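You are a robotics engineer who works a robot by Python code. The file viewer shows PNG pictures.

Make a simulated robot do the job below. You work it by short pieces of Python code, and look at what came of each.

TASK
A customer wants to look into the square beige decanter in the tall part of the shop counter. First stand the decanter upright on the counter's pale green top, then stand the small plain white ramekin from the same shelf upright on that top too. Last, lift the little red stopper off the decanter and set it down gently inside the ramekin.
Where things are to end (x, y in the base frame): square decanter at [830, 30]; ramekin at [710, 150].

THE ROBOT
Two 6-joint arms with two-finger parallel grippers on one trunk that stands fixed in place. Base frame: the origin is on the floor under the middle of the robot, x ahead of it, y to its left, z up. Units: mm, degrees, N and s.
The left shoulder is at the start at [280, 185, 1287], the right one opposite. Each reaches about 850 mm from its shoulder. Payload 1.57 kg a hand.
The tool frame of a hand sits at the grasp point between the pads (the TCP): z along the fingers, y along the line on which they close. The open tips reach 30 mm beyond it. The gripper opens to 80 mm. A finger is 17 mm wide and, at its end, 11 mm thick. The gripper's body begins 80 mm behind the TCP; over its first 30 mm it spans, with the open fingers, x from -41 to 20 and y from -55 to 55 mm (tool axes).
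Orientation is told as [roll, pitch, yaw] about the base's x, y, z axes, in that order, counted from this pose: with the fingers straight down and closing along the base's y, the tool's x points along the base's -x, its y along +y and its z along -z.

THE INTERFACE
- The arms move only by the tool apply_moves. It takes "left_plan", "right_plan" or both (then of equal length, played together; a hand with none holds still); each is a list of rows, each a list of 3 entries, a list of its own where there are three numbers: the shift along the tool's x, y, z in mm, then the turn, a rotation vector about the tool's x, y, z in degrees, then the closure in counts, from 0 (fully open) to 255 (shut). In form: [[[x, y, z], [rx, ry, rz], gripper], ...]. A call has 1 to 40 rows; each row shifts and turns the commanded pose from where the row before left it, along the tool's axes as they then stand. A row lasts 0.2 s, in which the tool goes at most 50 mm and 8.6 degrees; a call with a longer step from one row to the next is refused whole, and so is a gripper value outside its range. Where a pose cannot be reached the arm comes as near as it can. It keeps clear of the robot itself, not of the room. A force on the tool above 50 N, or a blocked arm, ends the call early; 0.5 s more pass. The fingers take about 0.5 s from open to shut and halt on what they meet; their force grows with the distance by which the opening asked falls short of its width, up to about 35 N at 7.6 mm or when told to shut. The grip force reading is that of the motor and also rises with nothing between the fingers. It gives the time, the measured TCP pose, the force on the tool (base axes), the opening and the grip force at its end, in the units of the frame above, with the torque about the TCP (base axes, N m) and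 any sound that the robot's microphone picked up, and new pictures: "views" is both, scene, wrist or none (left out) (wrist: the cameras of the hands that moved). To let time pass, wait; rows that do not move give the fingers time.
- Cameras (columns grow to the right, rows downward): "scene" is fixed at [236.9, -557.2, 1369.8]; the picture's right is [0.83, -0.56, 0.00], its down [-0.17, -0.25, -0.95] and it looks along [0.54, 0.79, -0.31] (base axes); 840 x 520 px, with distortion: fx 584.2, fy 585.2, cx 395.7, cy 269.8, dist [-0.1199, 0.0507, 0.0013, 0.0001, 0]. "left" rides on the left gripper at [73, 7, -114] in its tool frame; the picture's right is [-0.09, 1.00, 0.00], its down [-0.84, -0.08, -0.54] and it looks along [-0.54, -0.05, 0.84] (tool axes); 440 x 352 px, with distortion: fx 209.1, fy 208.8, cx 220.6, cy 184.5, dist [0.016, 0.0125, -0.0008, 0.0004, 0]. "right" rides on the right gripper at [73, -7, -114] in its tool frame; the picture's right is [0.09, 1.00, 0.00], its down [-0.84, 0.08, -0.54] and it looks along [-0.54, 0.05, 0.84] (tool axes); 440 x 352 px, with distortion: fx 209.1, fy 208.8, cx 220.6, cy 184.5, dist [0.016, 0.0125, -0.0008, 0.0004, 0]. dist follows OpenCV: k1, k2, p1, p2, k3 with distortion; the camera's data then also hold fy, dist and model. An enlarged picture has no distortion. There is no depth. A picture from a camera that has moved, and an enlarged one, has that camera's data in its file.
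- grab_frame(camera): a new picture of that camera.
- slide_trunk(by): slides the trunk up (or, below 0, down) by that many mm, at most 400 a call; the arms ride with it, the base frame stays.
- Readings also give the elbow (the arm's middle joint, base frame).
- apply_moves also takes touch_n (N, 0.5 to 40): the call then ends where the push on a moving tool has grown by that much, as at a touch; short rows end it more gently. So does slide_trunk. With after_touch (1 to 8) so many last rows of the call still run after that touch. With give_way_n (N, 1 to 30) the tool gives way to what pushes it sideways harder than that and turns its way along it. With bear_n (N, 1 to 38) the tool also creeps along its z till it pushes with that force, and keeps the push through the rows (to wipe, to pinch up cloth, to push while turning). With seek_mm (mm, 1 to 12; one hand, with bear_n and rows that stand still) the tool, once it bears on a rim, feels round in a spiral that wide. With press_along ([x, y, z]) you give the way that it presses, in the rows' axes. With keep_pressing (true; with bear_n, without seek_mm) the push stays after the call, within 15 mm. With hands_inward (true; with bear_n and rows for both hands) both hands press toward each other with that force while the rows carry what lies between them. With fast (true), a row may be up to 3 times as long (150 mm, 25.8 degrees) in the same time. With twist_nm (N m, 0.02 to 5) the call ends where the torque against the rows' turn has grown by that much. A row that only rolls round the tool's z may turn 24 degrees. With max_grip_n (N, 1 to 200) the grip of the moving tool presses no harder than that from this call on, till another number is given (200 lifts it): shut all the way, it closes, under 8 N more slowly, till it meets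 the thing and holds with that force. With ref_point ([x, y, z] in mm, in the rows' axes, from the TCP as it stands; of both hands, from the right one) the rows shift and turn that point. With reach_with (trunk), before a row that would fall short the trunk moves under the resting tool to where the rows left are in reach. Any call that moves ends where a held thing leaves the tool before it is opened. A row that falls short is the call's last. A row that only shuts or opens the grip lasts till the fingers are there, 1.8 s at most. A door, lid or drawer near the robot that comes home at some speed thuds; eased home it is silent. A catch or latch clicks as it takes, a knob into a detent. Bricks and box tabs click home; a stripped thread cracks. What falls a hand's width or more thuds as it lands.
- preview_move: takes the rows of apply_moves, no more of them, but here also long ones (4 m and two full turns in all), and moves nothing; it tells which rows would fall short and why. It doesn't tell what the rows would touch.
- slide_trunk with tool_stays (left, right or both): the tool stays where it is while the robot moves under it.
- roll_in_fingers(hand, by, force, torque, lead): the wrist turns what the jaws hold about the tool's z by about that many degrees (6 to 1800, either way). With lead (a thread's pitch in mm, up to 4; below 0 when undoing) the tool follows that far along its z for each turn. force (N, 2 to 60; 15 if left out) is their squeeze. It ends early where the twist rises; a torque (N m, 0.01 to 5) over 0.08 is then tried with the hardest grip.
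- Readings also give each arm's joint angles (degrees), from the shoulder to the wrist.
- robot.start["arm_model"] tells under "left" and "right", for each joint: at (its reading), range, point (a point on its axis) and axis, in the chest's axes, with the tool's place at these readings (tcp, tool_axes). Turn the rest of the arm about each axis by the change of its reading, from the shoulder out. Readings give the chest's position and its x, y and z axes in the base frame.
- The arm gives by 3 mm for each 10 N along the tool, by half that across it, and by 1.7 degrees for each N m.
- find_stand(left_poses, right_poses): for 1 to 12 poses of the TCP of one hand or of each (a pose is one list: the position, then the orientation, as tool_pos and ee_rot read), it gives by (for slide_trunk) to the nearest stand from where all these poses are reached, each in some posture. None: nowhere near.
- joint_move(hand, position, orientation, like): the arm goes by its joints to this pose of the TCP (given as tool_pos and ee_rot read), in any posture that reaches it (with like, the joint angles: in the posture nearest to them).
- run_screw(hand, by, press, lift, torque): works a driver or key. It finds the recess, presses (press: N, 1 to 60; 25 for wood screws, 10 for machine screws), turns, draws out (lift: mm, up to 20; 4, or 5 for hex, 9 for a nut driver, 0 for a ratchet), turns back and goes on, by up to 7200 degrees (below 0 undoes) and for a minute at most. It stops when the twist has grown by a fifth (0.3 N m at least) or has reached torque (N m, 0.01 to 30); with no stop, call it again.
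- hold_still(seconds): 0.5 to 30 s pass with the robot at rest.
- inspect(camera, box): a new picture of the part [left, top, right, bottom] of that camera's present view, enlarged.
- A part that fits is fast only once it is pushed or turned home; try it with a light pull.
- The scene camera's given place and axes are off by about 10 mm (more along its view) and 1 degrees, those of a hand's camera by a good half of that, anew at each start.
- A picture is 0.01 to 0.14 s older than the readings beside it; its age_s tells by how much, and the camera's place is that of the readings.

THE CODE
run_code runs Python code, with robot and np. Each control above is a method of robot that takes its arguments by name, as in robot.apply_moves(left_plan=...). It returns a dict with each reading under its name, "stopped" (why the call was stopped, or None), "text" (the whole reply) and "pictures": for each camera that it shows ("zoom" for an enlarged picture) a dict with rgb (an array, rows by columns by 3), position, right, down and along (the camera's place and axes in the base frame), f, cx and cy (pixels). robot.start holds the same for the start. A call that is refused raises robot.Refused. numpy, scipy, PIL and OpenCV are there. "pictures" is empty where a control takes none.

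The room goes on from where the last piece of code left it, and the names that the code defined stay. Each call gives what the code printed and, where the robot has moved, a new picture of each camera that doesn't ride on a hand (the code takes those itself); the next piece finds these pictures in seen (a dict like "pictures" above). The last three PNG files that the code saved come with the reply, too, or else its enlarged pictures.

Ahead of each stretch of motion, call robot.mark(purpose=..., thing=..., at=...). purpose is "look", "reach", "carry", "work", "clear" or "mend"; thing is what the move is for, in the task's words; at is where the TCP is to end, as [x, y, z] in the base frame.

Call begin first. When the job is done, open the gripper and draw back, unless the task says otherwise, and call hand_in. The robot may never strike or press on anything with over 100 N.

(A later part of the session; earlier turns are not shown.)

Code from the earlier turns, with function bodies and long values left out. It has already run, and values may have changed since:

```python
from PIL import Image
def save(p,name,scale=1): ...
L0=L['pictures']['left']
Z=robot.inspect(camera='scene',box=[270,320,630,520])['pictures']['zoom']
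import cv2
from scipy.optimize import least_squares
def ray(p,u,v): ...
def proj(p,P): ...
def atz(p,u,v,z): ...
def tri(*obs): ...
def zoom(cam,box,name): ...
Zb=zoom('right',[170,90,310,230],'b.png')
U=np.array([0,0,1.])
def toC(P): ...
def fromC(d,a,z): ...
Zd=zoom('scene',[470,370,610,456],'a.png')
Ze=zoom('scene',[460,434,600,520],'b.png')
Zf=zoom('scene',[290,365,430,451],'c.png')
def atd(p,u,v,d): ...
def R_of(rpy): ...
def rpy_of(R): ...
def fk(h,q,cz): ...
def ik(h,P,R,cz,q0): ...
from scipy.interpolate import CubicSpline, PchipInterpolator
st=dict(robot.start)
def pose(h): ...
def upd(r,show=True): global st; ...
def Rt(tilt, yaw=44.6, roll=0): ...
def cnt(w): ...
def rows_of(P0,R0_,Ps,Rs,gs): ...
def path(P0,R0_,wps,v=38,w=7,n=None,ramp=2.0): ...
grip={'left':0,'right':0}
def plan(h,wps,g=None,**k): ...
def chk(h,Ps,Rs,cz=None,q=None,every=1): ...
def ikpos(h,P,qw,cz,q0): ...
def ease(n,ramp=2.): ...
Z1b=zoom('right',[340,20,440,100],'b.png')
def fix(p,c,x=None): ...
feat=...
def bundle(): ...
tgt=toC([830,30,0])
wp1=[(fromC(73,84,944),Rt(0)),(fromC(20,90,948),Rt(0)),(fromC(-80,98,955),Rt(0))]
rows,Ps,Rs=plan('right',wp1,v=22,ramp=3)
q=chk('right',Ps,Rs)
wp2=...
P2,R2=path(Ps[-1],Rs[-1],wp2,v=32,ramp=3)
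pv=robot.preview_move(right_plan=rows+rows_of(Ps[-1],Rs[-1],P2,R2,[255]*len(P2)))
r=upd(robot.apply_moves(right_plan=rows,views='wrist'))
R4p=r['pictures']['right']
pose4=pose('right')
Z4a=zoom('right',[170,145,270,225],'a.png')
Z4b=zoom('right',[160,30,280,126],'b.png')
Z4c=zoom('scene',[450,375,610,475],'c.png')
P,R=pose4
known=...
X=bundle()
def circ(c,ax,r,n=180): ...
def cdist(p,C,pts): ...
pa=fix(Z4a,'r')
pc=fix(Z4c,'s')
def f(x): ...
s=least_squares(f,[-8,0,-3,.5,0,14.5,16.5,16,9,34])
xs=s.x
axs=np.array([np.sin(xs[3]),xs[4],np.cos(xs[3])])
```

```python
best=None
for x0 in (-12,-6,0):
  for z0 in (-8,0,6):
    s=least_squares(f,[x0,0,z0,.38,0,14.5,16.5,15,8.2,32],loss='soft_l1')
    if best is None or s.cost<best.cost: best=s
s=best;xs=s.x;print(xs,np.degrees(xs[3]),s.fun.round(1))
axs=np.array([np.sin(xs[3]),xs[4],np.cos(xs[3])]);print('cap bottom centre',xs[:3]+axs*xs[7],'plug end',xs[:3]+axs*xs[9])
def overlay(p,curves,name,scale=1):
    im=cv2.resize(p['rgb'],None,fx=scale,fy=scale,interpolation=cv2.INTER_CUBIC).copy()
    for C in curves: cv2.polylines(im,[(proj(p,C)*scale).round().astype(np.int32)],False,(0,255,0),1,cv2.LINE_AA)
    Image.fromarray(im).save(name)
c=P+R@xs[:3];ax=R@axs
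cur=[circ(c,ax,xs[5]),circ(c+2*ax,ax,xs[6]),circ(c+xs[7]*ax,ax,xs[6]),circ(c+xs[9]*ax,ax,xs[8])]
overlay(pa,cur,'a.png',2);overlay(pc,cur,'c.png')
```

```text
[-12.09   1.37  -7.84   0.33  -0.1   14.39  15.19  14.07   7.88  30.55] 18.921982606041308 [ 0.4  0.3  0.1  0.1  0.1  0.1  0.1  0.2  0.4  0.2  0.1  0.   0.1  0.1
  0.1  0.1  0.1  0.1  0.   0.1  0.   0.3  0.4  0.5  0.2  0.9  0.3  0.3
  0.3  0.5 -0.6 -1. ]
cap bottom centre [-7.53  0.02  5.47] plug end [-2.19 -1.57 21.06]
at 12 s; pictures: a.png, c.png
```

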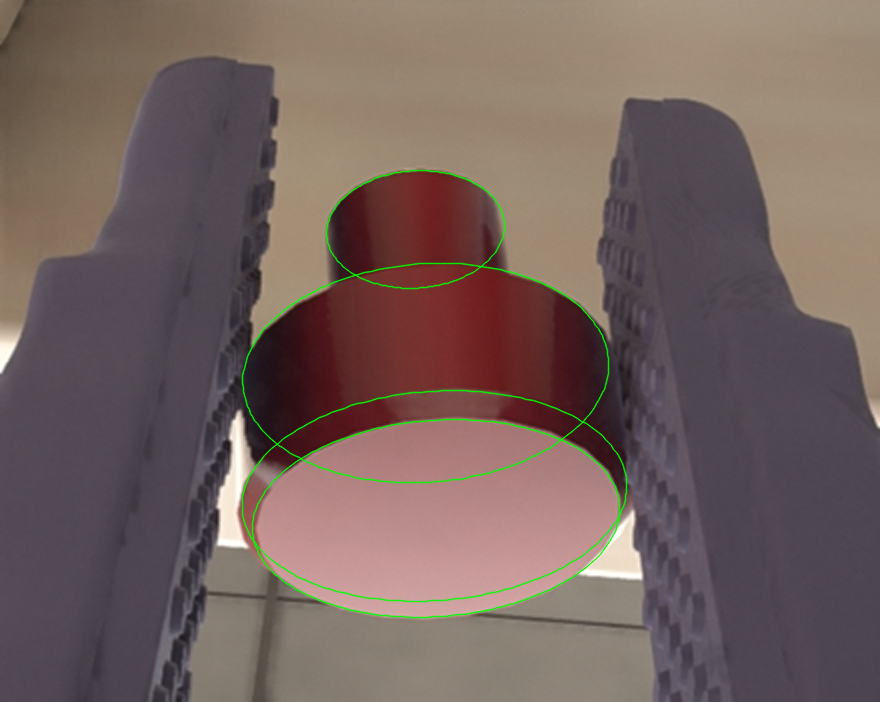

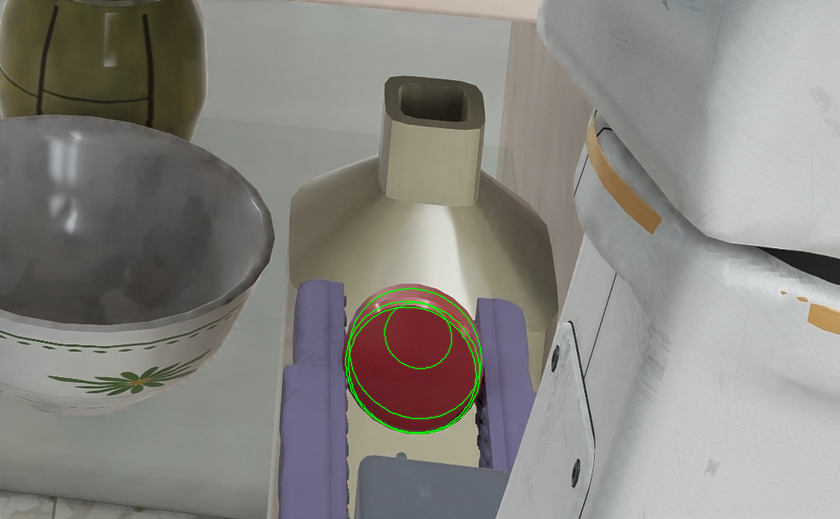

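```python
pc=fix(Z4c,'s')
zt=942.9
outer=[toC(atz(pc,u,v,zt)) for u,v in ((391,76),(478,84),(479,127),(391,121),(384,98),(485,105),(434,76),(434,129))]
inner=[toC(atz(pc,u,v,zt)) for u,v in ((399,100),(469,104),(435,83),(433,121))]
print(np.array(outer),np.array(inner))
cz=1150
qL=st['left_joint angles']
for nm,Pp,Rr in (('mid',fromC(-88,140,985),Rt(22,15)),('pre',fromC(20,88,929),Rt(0,42)),('grasp',fromC(70,86,929),Rt(0,42)),('out',fromC(-80,110,950),Rt(0,25)),('up',fromC(-85,120,1100),Rt(0,10)),('up',fromC(-85,130,1250),Rt(0,10)),('place',fromC(131,152,1222),Rt(0,10)),('place',fromC(131,152,1222),Rt(0,21))):
    qL,e=ik('left',Pp,Rr,cz,qL);pts=fk('left',qL,cz)[2];print(nm,qL.round(),round(e,1),toC(pts[5]).round(),toC(pts[3]).round())
for nm,Pp,Rr in (('park',fromC(-250,-90,1250),Rt(70,-15)),('ins',np.array([822,27,1275]),Rt(70,21)),('ins',np.array([822,27,1275]),Rt(70,10)),('ins',np.array([822,27,1240]),Rt(70,21))):
    q,e=ik('right',Pp,Rr,cz,[0,30,0,60,0,60,0]);pts=fk('right',q,cz)[2];print(nm,q.round(),round(e,1),toC(pts[5]).round(),toC(pts[3]).round())
Z4a2=zoom('right',[170,145,270,225],'a.png');save(Z4a2,'a.png',2)
print(np.abs(Z4a2['rgb'].astype(float)-Z4a['rgb']).mean())
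```

```text
[[ 90.16  97.04 942.9 ]
 [ 90.6   72.31 942.9 ]
 [ 66.09  73.13 942.9 ]
 [ 64.37  97.5  942.9 ]
 [ 76.96  99.25 942.9 ]
 [ 78.84  70.88 942.9 ]
 [ 92.72  84.71 942.9 ]
 [ 62.4   85.66 942.9 ]] [[ 76.69  95.03 942.9 ]
 [ 78.48  75.36 942.9 ]
 [ 88.65  84.56 942.9 ]
 [ 66.79  85.8  942.9 ]]
mid [-63.  51.   0. 107.  87. -65. -23.] 0.0 [-269.  243. 1069.] [-227.  376. 1327.]
pre [-52.  88.   0.  51.  93. -92. -41.] 0.0 [-205.   98.  929.] [-180.  315. 1125.]
grasp [-47.  88.   0.  51.  89. -89. -41.] 0.0 [-155.   96.  929.] [-150.  313. 1127.]
out [-63.  75.   0.  80.  89. -89. -25.] 0.0 [-292.  185.  950.] [-245.  332. 1200.]
up [-63.  46.   0. 109.  75. -83. -23.] 0.0 [-270.  248. 1100.] [-224.  393. 1351.]
up [-64.  26.   0. 109.  78. -78. -44.] 0.0 [-270.  258. 1250.] [-198.  477. 1431.]
place [-32.  25.   0. 118.  48. -63. -27.] 0.0 [ -54.  280. 1222.] [-103.  477. 1433.]
place [-36.  29.   0. 111.  63. -69. -36.] 0.0 [ -75.  242. 1222.] [-112.  455. 1420.]
park [ 29.  16.   0.  80.   5.  65. -16.] 0.0 [-289.  -24. 1461.] [-369.  259. 1456.]
ins [-21.  38.   0.  40.  -0.  82.   0.] 0.0 [  61.  181. 1486.] [-194.  289. 1389.]
ins [-23.  38.   0.  39.  -4.  83.  13.] 0.0 [  68.  193. 1486.] [-189.  295. 1387.]
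ins [-21.  35.   0.  52.  -0.  73.   0.] 0.0 [  61.  181. 1451.] [-205.  294. 1400.]
7.63490675990676
at 12 s; pictures: a.png
```

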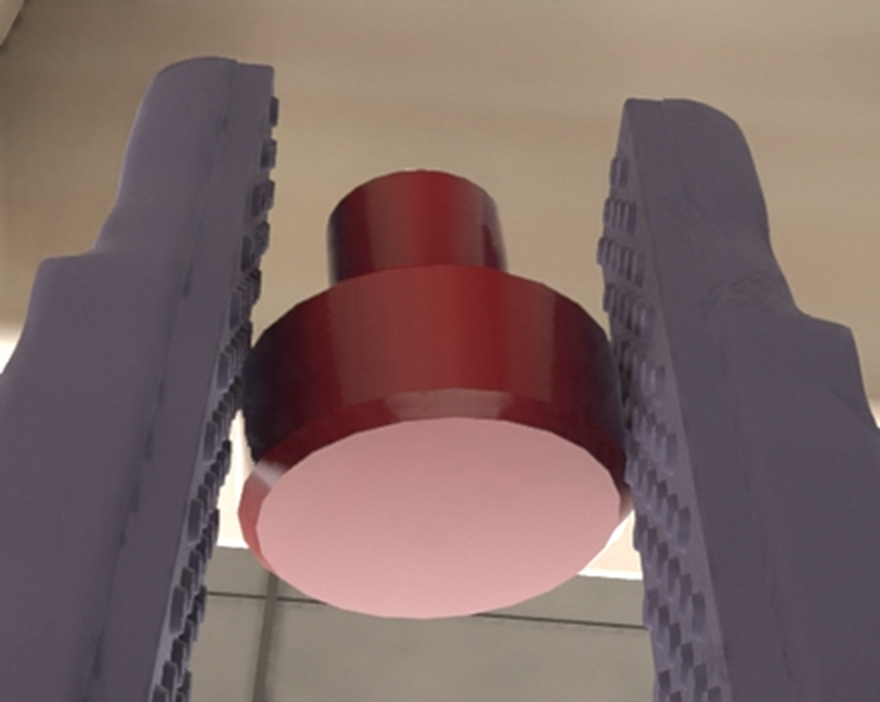

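```python
Z180=np.diag([-1.,-1,1])
def Ru(tilt,yaw,roll=0): return Rt(tilt,yaw,roll)@Z180   # camera on top
def body(h,q,cz):
    p,r,pts=fk(h,q,cz);out=[]
    for a,b,ra,rb in ((pts[1],pts[3],65,45),(pts[3],pts[4],45,40),(pts[4],pts[5],35,42),(pts[5],p-110*r[:,2],42,48),(p-80*r[:,2],p+10*r[:,2],45,25),(p+r@[73,0,-130],p+r@[60,0,-150],30,30)):
        for t in np.linspace(0,1,9): out.append(np.r_[a+(b-a)*t,ra+(rb-ra)*t])
    return np.array(out)
def armgap(qL,qR,cz):
    a=body('left',qL,cz);b=body('right',qR,cz)
    return (np.linalg.norm(a[:,None,:3]-b[None,:,:3],axis=2)-a[:,None,3]-b[None,:,3]).min()
def boxgap(h,q,cz,lo=(2,-3,1009),hi=(440,830,1047)):
    b=body(h,q,cz);c=toC(b[:,:3]);e=np.maximum(0,np.maximum(np.array(lo)-c,c-np.array(hi)))
    return (np.linalg.norm(e,axis=1)-b[:,3]).min()
def jpath(h,q0,P0,mid,P1,R1,q1guess,cz,n,pw=(1,1,1),ramp=2.5):
    q1,e=ik(h,P1,R1,cz,q1guess);assert e<1,e
    pts=np.array([P0]+list(mid)+[P1]);s=np.r_[0,np.cumsum(np.linalg.norm(np.diff(pts,axis=0),axis=1))];s/=s[-1]
    fp=PchipInterpolator(s,toC(pts));q=np.array(q0,float);q0=q.copy();Ps=[];Rs=[];Qs=[]
    for t in ease(n,ramp):
        P=fromC(*fp(t));w=np.array([t**k if k>0 else 1-(1-t)**(-k) for k in pw]) if t<1 else np.ones(3)
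        q=ikpos(h,P,q0[4:]+(q1[4:]-q0[4:])*w,cz,q);Ps.append(P);Rs.append(fk(h,q,cz)[1]);Qs.append(q)
    return Ps,Rs,Qs
def mx(rows): return round(max(np.linalg.norm(r[0]) for r in rows),1),round(max(np.linalg.norm(r[1]) for r in rows),1)
cz=1150;dz=cz-1286.5
PR,RR=pose('right');qR0,_=ik('right',PR,RR,cz,st['right_joint angles']);print(qR0)
PL,RL=pose('left');PL=PL+[0,0,dz];qL0=np.array(st['left_joint angles'])
def both(qR0,PR,RR,qL0,PL,RL,cz,n=28):
    a=jpath('right',qR0,PR,[fromC(-150,-40,1090)],fromC(-230,-110,1250),Rt(70,-12),[29,16,0,80,5,65,-16],cz,n,pw=(-1.5,1,1))
    b=jpath('left',qL0,PL,[fromC(20,400,1190),fromC(-75,240,1080)],fromC(-70,110,945),Ru(4,32),[-63,51,0,107,-93,80,-30],cz,n)
    for i in range(n): print(i,toC(a[0][i]).round(),a[2][i].round(),'|',toC(b[0][i]).round(),b[2][i].round(),round(armgap(b[2][i],a[2][i],cz)),round(boxgap('left',b[2][i],cz)),round(boxgap('right',a[2][i],cz)))
    rr=rows_of(PR,RR,a[0],a[1],[255]*n);rl=rows_of(PL,RL,b[0],b[1],[80]*n);print(mx(rr),mx(rl));return rl,rr
rl,rr=both(qR0,PR,RR,qL0,PL,RL,cz)
```

```text
[ 26.28  66.74   0.   123.28 -71.25 -93.25  -9.59]
0 [-81.  93. 956.] [ 26.  65.   0. 124. -70. -92. -10.] | [ 114.  550. 1244.] [ 24.  -9.   0. 109.  -1.  81. -26.] 240 114 66
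1 [-84.  86. 961.] [ 27.  62.   0. 127. -68. -88. -10.] | [ 107.  539. 1241.] [ 20.  -9.   0. 109.  -3.  81. -26.] 240 114 65
2 [-89.  74. 970.] [ 27.  56.   0. 131. -63. -82. -10.] | [  94.  519. 1236.] [ 12.  -9.   0. 110.  -6.  82. -26.] 240 114 66
3 [-94.  61. 980.] [ 26.  50.   0. 133. -59. -76. -10.] | [  82.  500. 1230.] [  5.  -8.   0. 111.  -9.  82. -26.] 240 114 67
4 [-99.  50. 990.] [ 25.  45.   0. 135. -55. -69. -11.] | [  70.  481. 1224.] [ -3.  -7.   0. 111. -13.  82. -26.] 240 114 70
5 [-104.   38. 1000.] [ 24.  40.   0. 136. -51. -63. -11.] | [  58.  462. 1217.] [-10.  -5.   0. 111. -16.  82. -27.] 240 114 73
6 [-109.   27. 1010.] [ 23.  35.   0. 137. -47. -57. -11.] | [  47.  444. 1209.] [-17.  -3.   0. 112. -19.  83. -27.] 240 114 78
7 [-114.   17. 1020.] [ 21.  31.   0. 137. -43. -51. -12.] | [  36.  425. 1202.] [-23.   0.   0. 112. -22.  83. -27.] 240 114 84
8 [-120.    7. 1030.] [ 20.  28.   0. 137. -39. -44. -12.] | [  24.  407. 1193.] [-29.   3.   0. 112. -26.  83. -27.] 207 113 90
9 [-125.   -3. 1041.] [ 19.  25.   0. 136. -35. -38. -12.] | [  13.  389. 1185.] [-35.   6.   0. 111. -29.  84. -27.] 171 104 96
10 [-131.  -12. 1052.] [ 18.  22.   0. 135. -31. -32. -13.] | [   1.  371. 1175.] [-40.  10.   0. 111. -32.  84. -27.] 135 95 103
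11 [-136.  -21. 1063.] [ 17.  20.   0. 133. -28. -25. -13.] | [ -13.  354. 1165.] [-45.  13.   0. 111. -36.  84. -28.] 101 86 110
12 [-142.  -29. 1074.] [ 16.  18.   0. 131. -25. -19. -13.] | [ -26.  337. 1154.] [-50.  17.   0. 110. -39.  85. -28.] 70 77 119
13 [-148.  -37. 1085.] [ 16.  16.   0. 128. -21. -13. -14.] | [ -40.  319. 1142.] [-54.  21.   0. 109. -42.  85. -28.] 50 70 129
14 [-154.  -44. 1097.] [ 16.  15.   0. 126. -18.  -7. -14.] | [ -51.  302. 1130.] [-57.  25.   0. 108. -46.  85. -28.] 48 65 140
15 [-159.  -51. 1109.] [ 16.  14.   0. 123. -15.  -0. -14.] | [ -62.  285. 1117.] [-60.  30.   0. 107. -49.  85. -28.] 52 60 151
16 [-165.  -58. 1121.] [ 16.  14.   0. 119. -12.   6. -15.] | [ -69.  269. 1104.] [-62.  34.   0. 105. -52.  86. -28.] 44 56 163
17 [-172.  -65. 1133.] [ 17.  13.   0. 116. -10.  12. -15.] | [ -74.  252. 1090.] [-63.  38.   0. 103. -55.  86. -29.] 39 52 175
18 [-178.  -71. 1145.] [ 18.  13.   0. 112.  -7.  18. -15.] | [ -75.  235. 1076.] [-63.  42.   0. 101. -59.  86. -29.] 36 47 187
19 [-184.  -77. 1158.] [ 19.  13.   0. 107.  -5.  25. -15.] | [ -75.  219. 1062.] [-64.  46.   0.  98. -62.  87. -29.] 33 43 200
20 [-191.  -83. 1171.] [ 20.  14.   0. 103.  -2.  31. -16.] | [ -75.  202. 1046.] [-64.  51.   0.  96. -65.  87. -29.] 34 42 214
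21 [-197.  -89. 1184.] [ 22.  15.   0.  98.  -0.  37. -16.] | [ -75.  186. 1030.] [-64.  55.   0.  93. -69.  87. -29.] 36 42 227
22 [-204.  -94. 1198.] [ 23.  15.   0.  93.   2.  44. -16.] | [ -74.  170. 1014.] [-64.  59.   0.  90. -72.  87. -30.] 37 41 241
23 [-211.  -99. 1211.] [ 24.  17.   0.  88.   3.  50. -17.] | [-74. 154. 996.] [-63.  63.   0.  86. -75.  88. -30.] 40 42 255
24 [-217. -103. 1225.] [ 26.  18.   0.  83.   5.  56. -17.] | [-73. 138. 978.] [-63.  68.   0.  82. -78.  88. -30.] 45 47 269
25 [-224. -107. 1239.] [ 27.  20.   0.  77.   6.  62. -17.] | [-71. 123. 960.] [-63.  72.   0.  78. -82.  88. -30.] 48 56 284
26 [-229. -109. 1247.] [ 28.  21.   0.  74.   6.  66. -18.] | [-70. 113. 949.] [-62.  75.   0.  75. -84.  89. -30.] 51 62 292
27 [-230. -110. 1250.] [ 28.  21.   0.  72.   6.  67. -18.] | [-70. 110. 945.] [-62.  76.   0.  74. -84.  89. -30.] 53 65 295
(np.float64(16.1), np.float64(7.3)) (np.float64(24.7), np.float64(9.3))
at 12 s; pictures: none, as the robot has not moved
```

```python
def both(qR0,PR,RR,qL0,PL,RL,cz,n=30,show=True):
    a=jpath('right',qR0,PR,[fromC(-235,-50,1040)],fromC(-310,-110,1250),Rt(70,-22),[38,16,0,80,5,65,-16],cz,n,pw=(-1.3,1,1))
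    b=jpath('left',qL0,PL,[fromC(25,400,1195),fromC(-75,240,1085)],fromC(-70,110,945),Ru(4,32),[-63,51,0,107,-93,80,-30],cz,n,pw=(1.25,1,1))
    if show:
      for i in range(0,n,2): print(i,toC(a[0][i]).round(),a[2][i].round(),'|',toC(b[0][i]).round(),b[2][i].round(),round(armgap(b[2][i],a[2][i],cz)),round(boxgap('left',b[2][i],cz)),round(boxgap('right',a[2][i],cz)))
    rr=rows_of(PR,RR,a[0],a[1],[255]*n);rl=rows_of(PL,RL,b[0],b[1],[80]*n);print(mx(rr),mx(rl));return rl,rr
rl,rr=both(qR0,PR,RR,qL0,PL,RL,cz)
```

```text
0 [-83.  93. 954.] [ 27.  66.   0. 124. -71. -92. -10.] | [ 114.  551. 1244.] [ 25.  -9.   0. 108.  -0.  81. -26.] 240 114 68
2 [-105.   72.  959.] [ 29.  58.   0. 131. -65. -83. -10.] | [  97.  521. 1237.] [ 15.  -9.   0. 109.  -3.  81. -26.] 240 114 86
4 [-132.   46.  967.] [ 31.  49.   0. 136. -58. -71. -11.] | [  76.  484. 1227.] [  3.  -7.   0. 110.  -7.  82. -26.] 240 114 108
6 [-157.   22.  978.] [ 31.  40.   0. 138. -51. -60. -11.] | [  54.  449. 1215.] [ -9.  -3.   0. 109. -12.  83. -27.] 240 114 130
8 [-180.    0.  991.] [ 30.  33.   0. 139. -44. -48. -11.] | [  34.  414. 1201.] [-21.   2.   0. 109. -17.  83. -27.] 240 114 152
10 [-201.  -20. 1006.] [ 29.  27.   0. 138. -38. -37. -12.] | [  12.  380. 1186.] [-31.   7.   0. 108. -23.  84. -27.] 220 105 174
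12 [-219.  -36. 1023.] [ 28.  23.   0. 136. -32. -26. -12.] | [ -14.  348. 1167.] [-41.  13.   0. 106. -29.  84. -28.] 158 88 196
14 [-235.  -50. 1040.] [ 27.  19.   0. 132. -26. -14. -13.] | [ -39.  316. 1146.] [-50.  20.   0. 105. -35.  85. -28.] 99 73 214
16 [-250.  -62. 1060.] [ 27.  17.   0. 127. -20.  -3. -13.] | [ -61.  285. 1122.] [-56.  28.   0. 103. -42.  85. -28.] 64 63 230
18 [-263.  -74. 1085.] [ 27.  15.   0. 121. -14.   9. -14.] | [ -73.  254. 1097.] [-60.  36.   0. 100. -49.  86. -29.] 57 56 248
20 [-276.  -84. 1113.] [ 28.  14.   0. 115.  -9.  20. -14.] | [ -75.  224. 1071.] [-62.  44.   0.  96. -56.  86. -29.] 51 46 269
22 [-287.  -94. 1144.] [ 30.  14.   0. 107.  -5.  32. -15.] | [ -75.  194. 1042.] [-63.  52.   0.  92. -63.  87. -29.] 48 42 291
24 [-297. -101. 1179.] [ 33.  14.   0.  98.  -0.  43. -15.] | [ -74.  165. 1011.] [-63.  60.   0.  87. -70.  88. -30.] 48 41 313
26 [-305. -107. 1215.] [ 35.  15.   0.  88.   3.  55. -16.] | [-72. 136. 977.] [-63.  68.   0.  81. -78.  88. -30.] 52 48 336
28 [-309. -110. 1246.] [ 37.  17.   0.  80.   5.  64. -16.] | [-70. 113. 949.] [-62.  75.   0.  75. -84.  89. -30.] 59 63 353
(np.float64(19.5), np.float64(7.3)) (np.float64(23.1), np.float64(7.6))
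at 12 s; pictures: none, as the robot has not moved
```

```python
robot.mark(purpose='mend',thing='square beige decanter',at=fromC(70,86,929).round().tolist())
r=upd(robot.slide_trunk(by=-136,tool_stays='right'))
assert not r['stopped'] and r['right_grip_width']>27
cz=st['chest position'][2]
PR,RR=pose('right');PL,RL=pose('left')
rl,rr=both(np.array(st['right_joint angles']),PR,RR,np.array(st['left_joint angles']),PL,RL,cz,show=False)
pv=robot.preview_move(left_plan=rl,right_plan=rr);print(pv['text'])
assert 'every row' in pv['text']
r=upd(robot.apply_moves(left_plan=rl,right_plan=rr,views='wrist'));grip['left']=80
L1=r['pictures']['left'];save(L1,'l.png',2);save(r['pictures']['right'],'r.png',2);poseL1=pose('left')
```

```text
stopped None t 14.3 chest [281.1, -0.6, 1150.1]
left [527.7, 304.4, 1245.2] C [ 116.77  553.93 1245.2 ] [0.0, 0.0, 0.0] F [-0.5, 0.7, 0.3] T [0.01, -0.01, 0.03] w 79.6 0.0 [25.8, -9.3, 0.0, 108.2, 0.0, 81.1, -25.8]
right [709.2, -160.3, 954.3] C [-80.29  95.61 954.3 ] [-71.7, -90.0, 116.7] F [-0.1, -0.1, -0.6] T [-0.03, -0.02, 0.01] w 30.3 35.1 [26.4, 66.8, 0.0, 123.1, -71.5, -93.2, -9.6]
(np.float64(19.5), np.float64(7.3)) (np.float64(23.1), np.float64(7.6))
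every row is in reach
stopped None t 20.9 chest [281.0, -0.7, 1150.2]
left [707.5, -142.1, 944.7] C [-68.72 109.76 944.7 ] [-1.3, 85.9, -149.3] F [0.6, -0.7, 0.2] T [0.01, -0.02, -0.01] w 54.8 0.1 [-62.2, 76.3, 0.0, 73.4, -84.3, 88.6, -30.3]
right [690.3, -466.0, 1250.9] C [-308.4  -108.79 1250.9 ] [-0.3, -20.2, -22.2] F [-0.6, 0.3, -0.2] T [-0.02, 0.01, 0.02] w 30.3 34.7 [36.6, 16.5, 0.0, 79.1, 5.1, 64.8, -15.7]
at 21 s; pictures: scene, l.png, r.png
```

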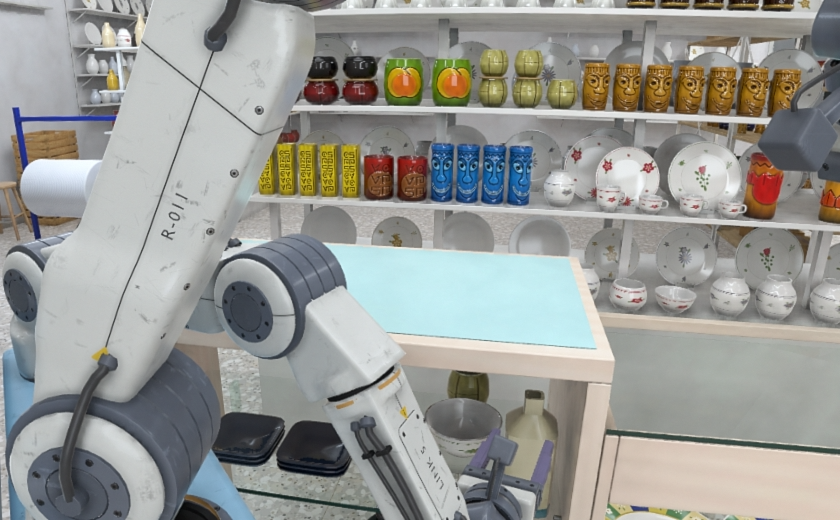

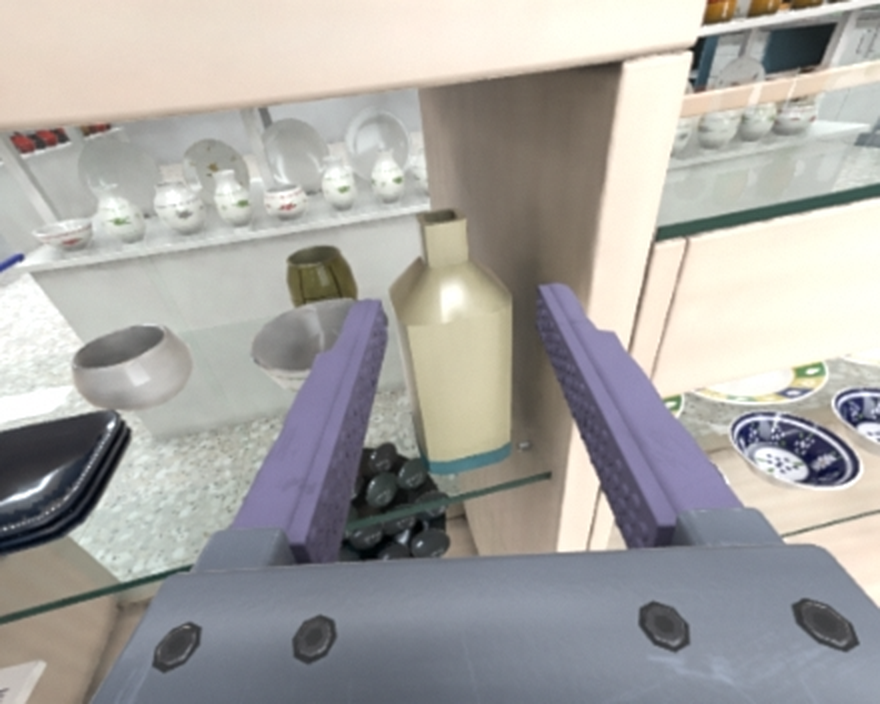

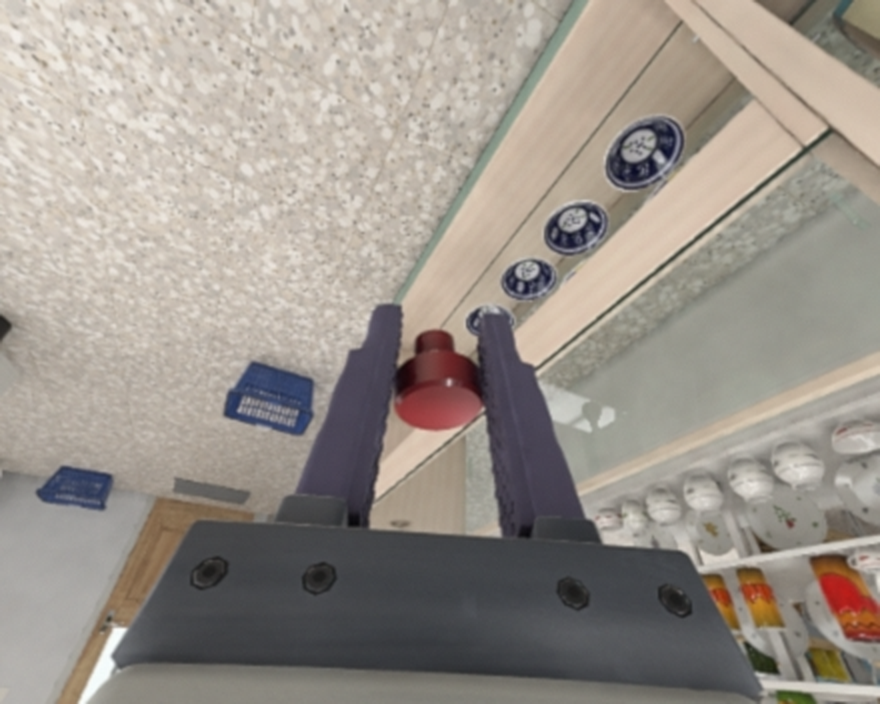

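```python
Z5b=zoom('left',[20,145,110,217],'b.png');save(Z5b,'b.png',2)
Z5a=zoom('left',[170,80,290,176],'a.png');save(Z5a,'a.png',2)
Z5c=zoom('scene',[440,380,620,520],'c.png')
P,R=poseL1
print(2*proj(fix(Z5a,'l'),[X[n] for n in ('ntl2','ntr2','neckl2','neckr2')]))
print('tips',2*proj(fix(Z5a,'l'),[P+R@[8.5,sy*27.4,30] for sy in (-1,1)]),2*proj(Z5a,[P+R@[8.5,sy*27.4,30] for sy in (-1,1)]))
print('tips scene',proj(fix(Z5c,'s'),[P+R@[8.5,sy*27.4,30] for sy in (-1,1)]))
```

```text
[[313.02 222.2 ]
 [462.4  192.43]
 [332.47 374.16]
 [473.5  346.75]]
tips [[166.86 488.43]
 [735.71 439.37]] [[107.43 538.73]
 [636.65 493.4 ]]
tips scene [[310.23 177.96]
 [466.02 215.33]]
at 21 s; pictures: b.png, a.png, c.png
```

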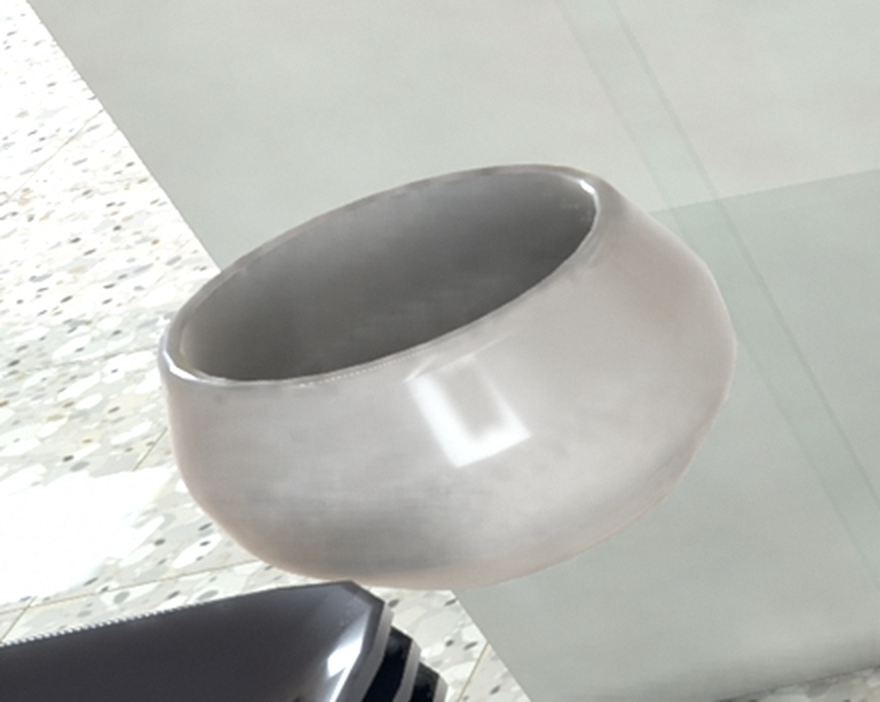

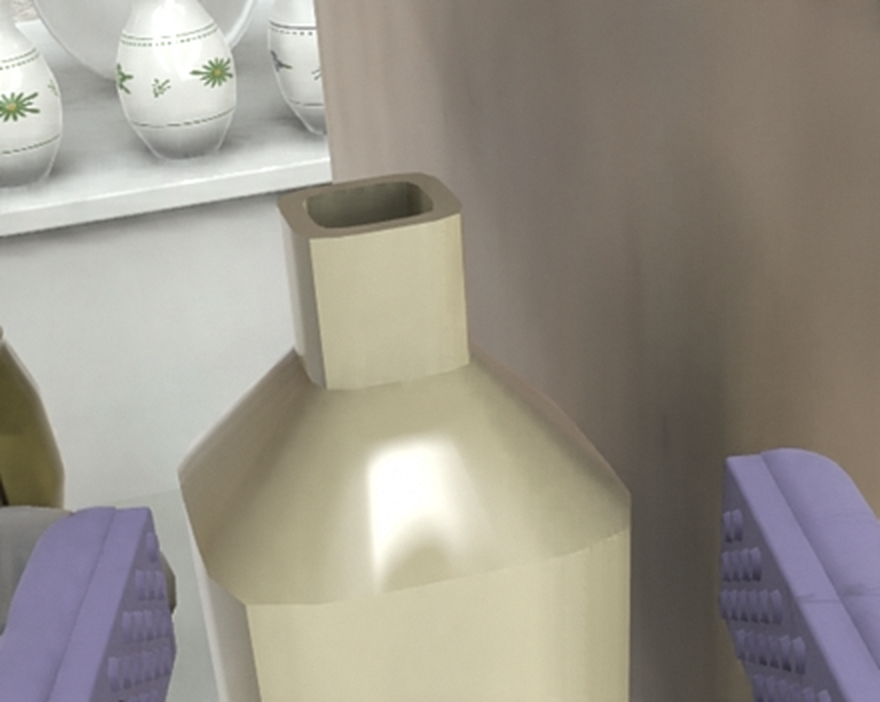

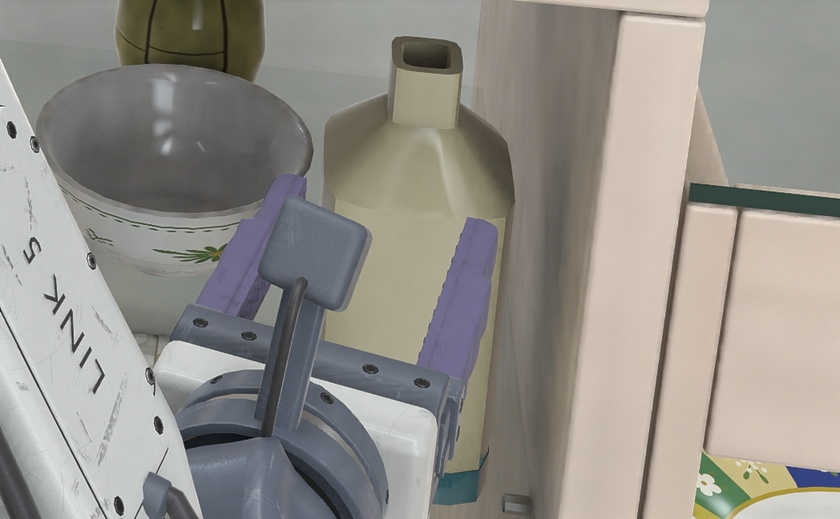

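```python
P,R=poseL1
known=[k for k in known if k[2] is not L0]
known+=[(P+R@[8.5,-27.4,30],'l',Z5a,153/2,507/2,.8),(P+R@[8.5,27.4,30],'l',Z5a,722/2,458/2,.8),
        (P+R@[8.5,-27.4,30],'s',Z5c,307,178,.8),(P+R@[8.5,27.4,30],'s',Z5c,467,217,.8)]
feat['ntl2'].append(('l',Z5a,309/2,238/2));feat['ntr2'].append(('l',Z5a,460/2,212/2))
feat['neckl2'].append(('l',Z5a,327/2,389/2));feat['neckr2'].append(('l',Z5a,469/2,362/2))
feat['wallin'].append(('l',L1,621/2,61/2));feat['woodbot'].append(('l',L1,692/2,49/2))
feat['peg']=[('s',Ze,578,497),('r',Zb,193,180),('l',L1,524/2,446/2)]
feat['decfr2']=[('s',Z5c,477,502),('l',L1,505/2,459/2)]
feat['platec']=[('s',Zf,388,368),('l',Z5b,350/2,581/2),('r',Z1b,603/2,363/2)]
X=bundle()
views=[(fix(Zf,'s'),np.array([(298,172),(315,135),(360,112),(420,103),(480,114),(525,137),(541,167),(525,198),(480,221),(420,231),(360,224),(315,203)],float)),
 (fix(Z1b,'r'),np.array([(150,598),(200,570),(300,550),(420,542),(510,552),(551,571),(500,600),(400,622),(280,629),(190,620)])/2),
 (fix(Z5b,'l'),np.array([(180,345),(220,293),(320,228),(430,186),(530,171),(585,188),(595,215),(555,268),(450,329),(340,367),(250,380),(195,370)])/2)]
def f(x): return np.concatenate([cdist(p,circ(fromC(*x[:3]),U,x[3]),pts) for p,pts in views])
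s=least_squares(f,[245,398,815,38]);print('rim inner',s.x,s.fun.round(1));rim=s.x
```

```text
{'s': array([ 5.54, -4.23, 14.22, -0.32,  0.15, -0.32]), 'r': array([ 1.26,  0.06, -7.38, -0.16, -0.12, -0.25]), 'l': array([-5.25,  1.39,  7.9 , -0.21, -0.36, -0.29])} cost 17.38196541595415
green [  25.4    17.2  1046.65] [0.6, 0.6]
woodtop [   0.53   -1.62 1043.7 ] [1.1, 0.6, 4.8, 0.1]
woodbot [   3.89   -3.04 1009.98] [1.2, 0.7, 0.6, 1.5, 0.4]
farwood [ 437.55    1.74 1045.85] [0.9, 3.3]
decfr [ 45.39  50.6  758.84] [2.2, 3.8]
capft [ 70.12  81.53 956.12] [1.1, 0.9, 0.8]
capfb [ 68.62  81.21 942.38] [0.6, 1.0, 0.7]
neckl [ 72.64  93.15 916.99] [0.5, 0.3, 0.1]
neckr [ 72.43  68.82 916.98] [0.5, 0.2, 0.1]
shl [ 51.19 114.05 892.01] [0.4, 0.2, 0.2]
shr [ 51.    49.37 892.23] [1.0, 1.1, 2.9]
flower [153.7  166.39 784.14] [0.6, 0.2]
ntl [ 72.05  93.58 941.9 ] [0.5, 0.2, 0.1]
ntr [ 72.68  69.15 942.01] [0.4, 0.2, 0.1]
ntl2 [ 64.76  97.27 942.85] [0.3, 0.1, 0.2]
ntr2 [ 65.11  73.12 943.01] [0.4, 0.3, 0.3]
neckl2 [ 64.72  97.08 918.08] [0.0, 0.0, 0.0]
neckr2 [ 65.3   72.87 918.09] [0.1, 0.2, 0.2]
wallin [   2.91   26.42 1010.01] [0.4, 0.5, 0.1]
peg [ 58.68  32.76 746.03] [0.3, 3.0, 1.7]
decfr2 [ 48.32  53.22 750.54] [3.1, 3.0]
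platec [166.61 378.24 794.21] [0.9, 0.5, 0.3]
known [0.8, 0.2, 0.9, 0.1, 0.9, 0.4, 0.3, 0.9, 1.1, 0.6, 0.6, 0.4, 0.5, 0.6, 1.1, 0.6]
rim inner [249.68 389.71 813.4   38.23] [0.2 1.4 1.5 1.3 0.1 0.5 0.3 0.1 0.3 0.1 0.3 0.  1.6 0.9 0.9 0.5 1.2 1.3
 1.4 0.2 0.3 0.6 0.8 2.2 1.8 1.  0.4 0.9 0.1 0.3 0.1 0.5 1.1 1.7]
at 21 s; pictures: none, as the robot has not moved
```

```python
robot.mark(purpose='reach',thing='square beige decanter',at=fromC(68,85,930).round().tolist())
rows,Ps,Rs=plan('left',[(fromC(-15,88,933),Ru(0,43)),(fromC(68,85,930),Ru(0,45))],v=24,w=5)
q=chk('left',Ps,Rs,every=2);print(boxgap('left',q,cz))
rows+=[[[0,0,0],[0,0,0],g] for g in (110,140,170,255)]
r=upd(robot.apply_moves(left_plan=rows,views='wrist'));grip['left']=255
L2=r['pictures']['left'];save(L2,'l.png',2);poseL2=pose('left')
Z6a=zoom('left',[170,110,290,206],'a.png');save(Z6a,'a.png',2)
assert not r['stopped'] and 20<r['left_grip_width']<32
robot.mark(purpose='carry',thing='square beige decanter',at=[821,27,1222])
P,R=poseL2
rows,Ps,Rs=plan('left',[(P+[0,0,16],R)],v=8,ramp=1.5)
r=upd(robot.apply_moves(left_plan=rows,views='wrist'));save(r['pictures']['left'],'l.png',2)
Z6b=zoom('left',[170,110,290,206],'b.png');save(Z6b,'b.png',2)
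```

```text
0 [-64. 107. 943.] [-61.  77.   0.  71. -84.  89. -31.] 0.0 wr [-284.  152.  958.] el [-234.  327. 1188.]
2 [-27.  90. 934.] [-57.  87.   0.  53. -84.  94. -41.] 0.0 wr [-251.  106.  938.] el [-209.  319. 1135.]
4 [ 20.  86. 931.] [-52.  90.   0.  46. -86.  94. -44.] 0.0 wr [-205.   89.  931.] el [-180.  316. 1115.]
6 [ 62.  85. 930.] [-47.  91.   0.  45. -88.  92. -45.] 0.0 wr [-163.   84.  930.] el [-155.  315. 1112.]
7 [ 68.  85. 930.] [-47.  91.   0.  44. -89.  91. -45.] 0.0 wr [-157.   83.  930.] el [-152.  315. 1111.]
34.2868972187765
stopped None t 24.6 chest [281.0, -0.7, 1150.1]
left [821.6, -63.6, 928.7] C [ 67.64  85.54 928.7 ] [73.0, 90.0, -61.9] F [0.8, -1.2, 0.7] T [-0.03, -0.03, 0.04] w 27.9 35.0 [-46.9, 90.8, 0.0, 44.1, -88.5, 91.4, -44.9]
right [690.5, -465.9, 1250.9] C [-308.18 -108.86 1250.9 ] [-0.3, -20.2, -22.1] F [-0.7, -0.1, -0.3] T [0.02, 0.0, 0.01] w 30.3 35.9 [36.5, 16.5, 0.0, 79.1, 5.1, 64.8, -15.7]
stopped None t 25.7 chest [281.1, -0.7, 1150.1]
left [821.5, -64.7, 946.7] C [ 66.8   84.83 946.7 ] [22.6, 89.9, -112.2] F [-0.2, -0.6, -3.6] T [-0.01, 0.06, 0.01] w 27.9 34.5 [-46.9, 87.5, 0.0, 48.2, -88.5, 91.3, -44.3]
right [690.6, -465.9, 1250.9] C [-308.11 -108.93 1250.9 ] [-0.3, -20.2, -22.1] F [-0.1, 0.2, -0.4] T [0.0, 0.02, 0.0] w 30.3 35.5 [36.5, 16.5, 0.0, 79.0, 5.1, 64.9, -15.7]
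at 26 s; pictures: scene, a.png, l.png, b.png
```

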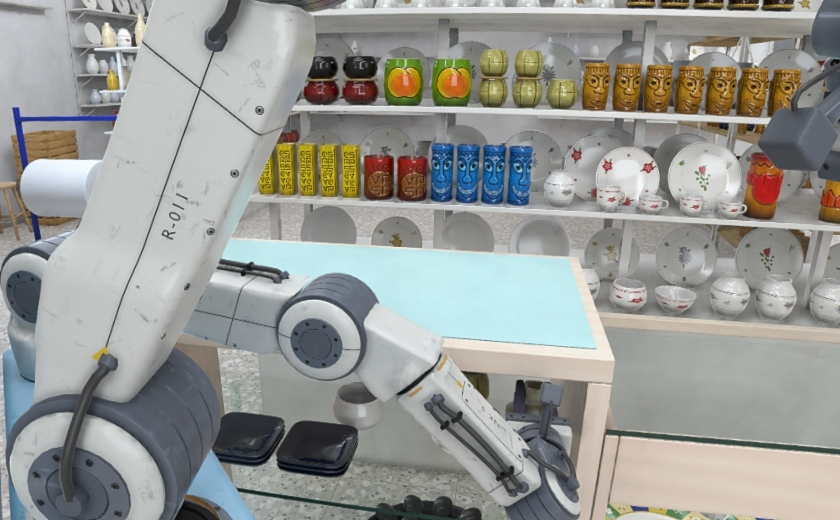

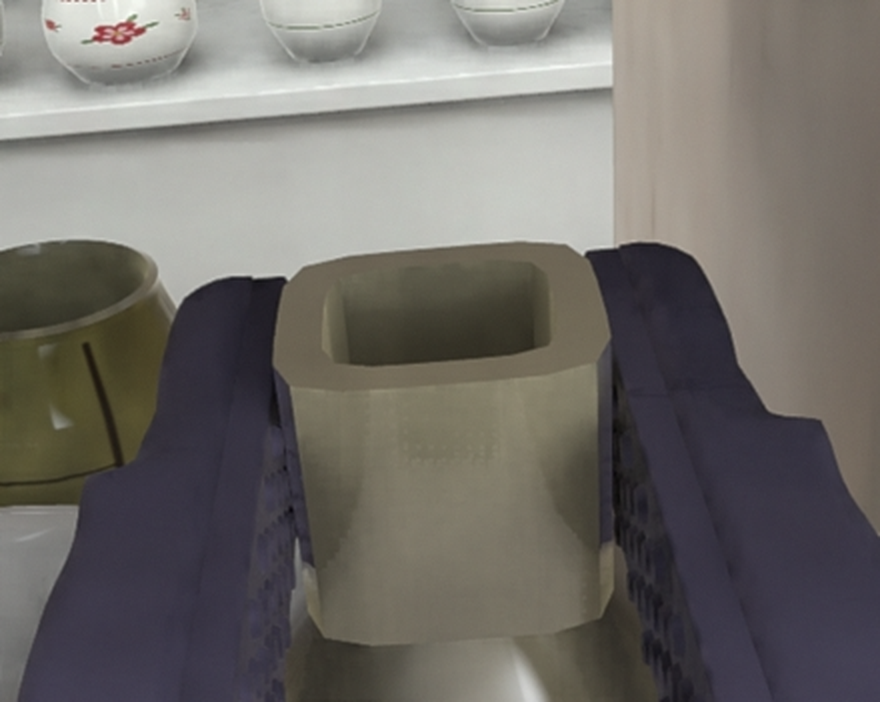

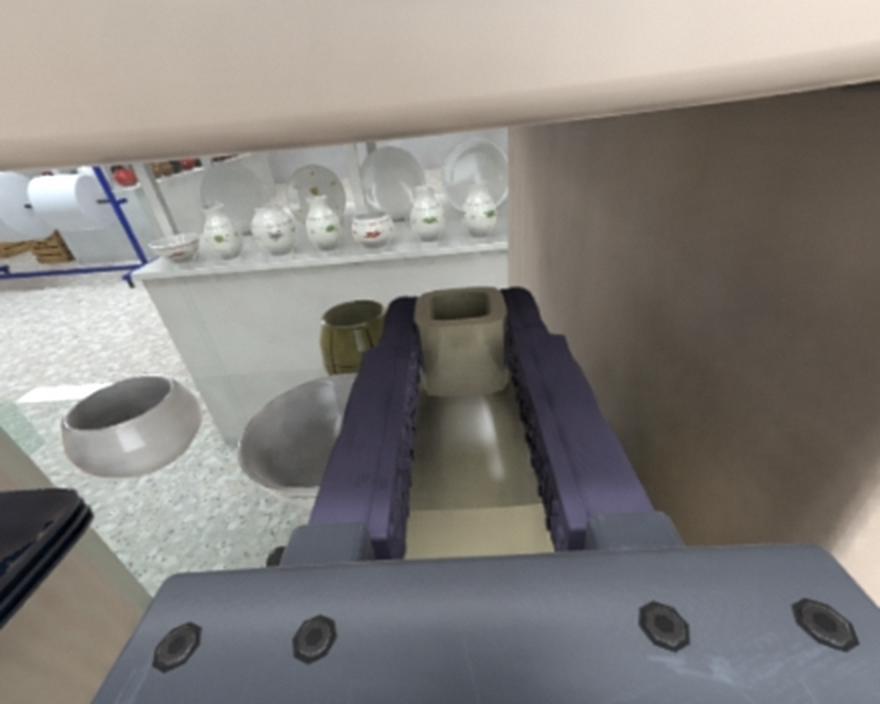

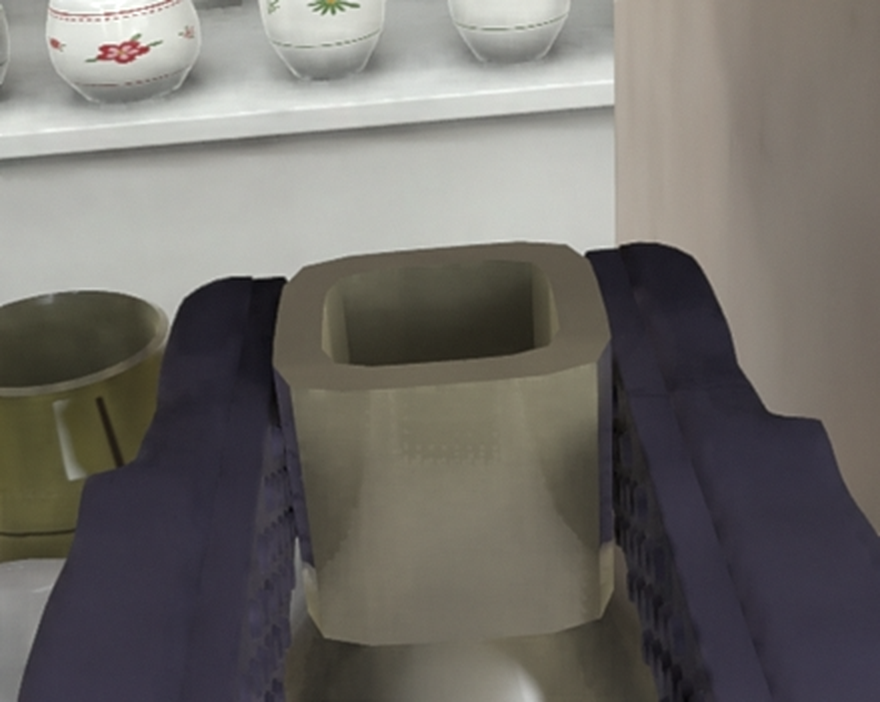

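```python
L3=r['pictures']['left'];poseL3=pose('left')
Z7r=zoom('left',[20,175,110,247],'x.png')
Z7a=zoom('scene',[200,380,420,520],'a.png')
im=Image.fromarray(L1['rgb']).crop((170,150,330,280)).resize((960,780),Image.LANCZOS);im.save('b.png')
Z7c=zoom('right',[330,0,440,88],'c.png');save(Z7c,'c.png',2)
print('edge L1',[toC(atz(fix(L1,'l'),u/2,v/2,750)) for u,v in ((549,476),(355,524),(0,620))])
print('edge S',[toC(atz(fix(Z,'s'),u,v,750)) for u,v in ((0,429),(600,511))])
print('edge R0',[toC(atz(fix(Zb,'r'),u,v,750)) for u,v in ((176,164),(392,0))])
```

```text
edge L1 [array([ 20.43,  29.14, 750.  ]), array([ 20.46, 180.79, 750.  ]), array([ 18.17, 407.46, 750.  ])]
edge S [array([ 16.84, 478.08, 750.  ]), array([ 21.38,  76.65, 750.  ])]
edge R0 [array([ 21.89,  27.62, 750.  ]), array([ 17.64, 360.53, 750.  ])]
at 26 s; pictures: a.png, b.png, c.png
```

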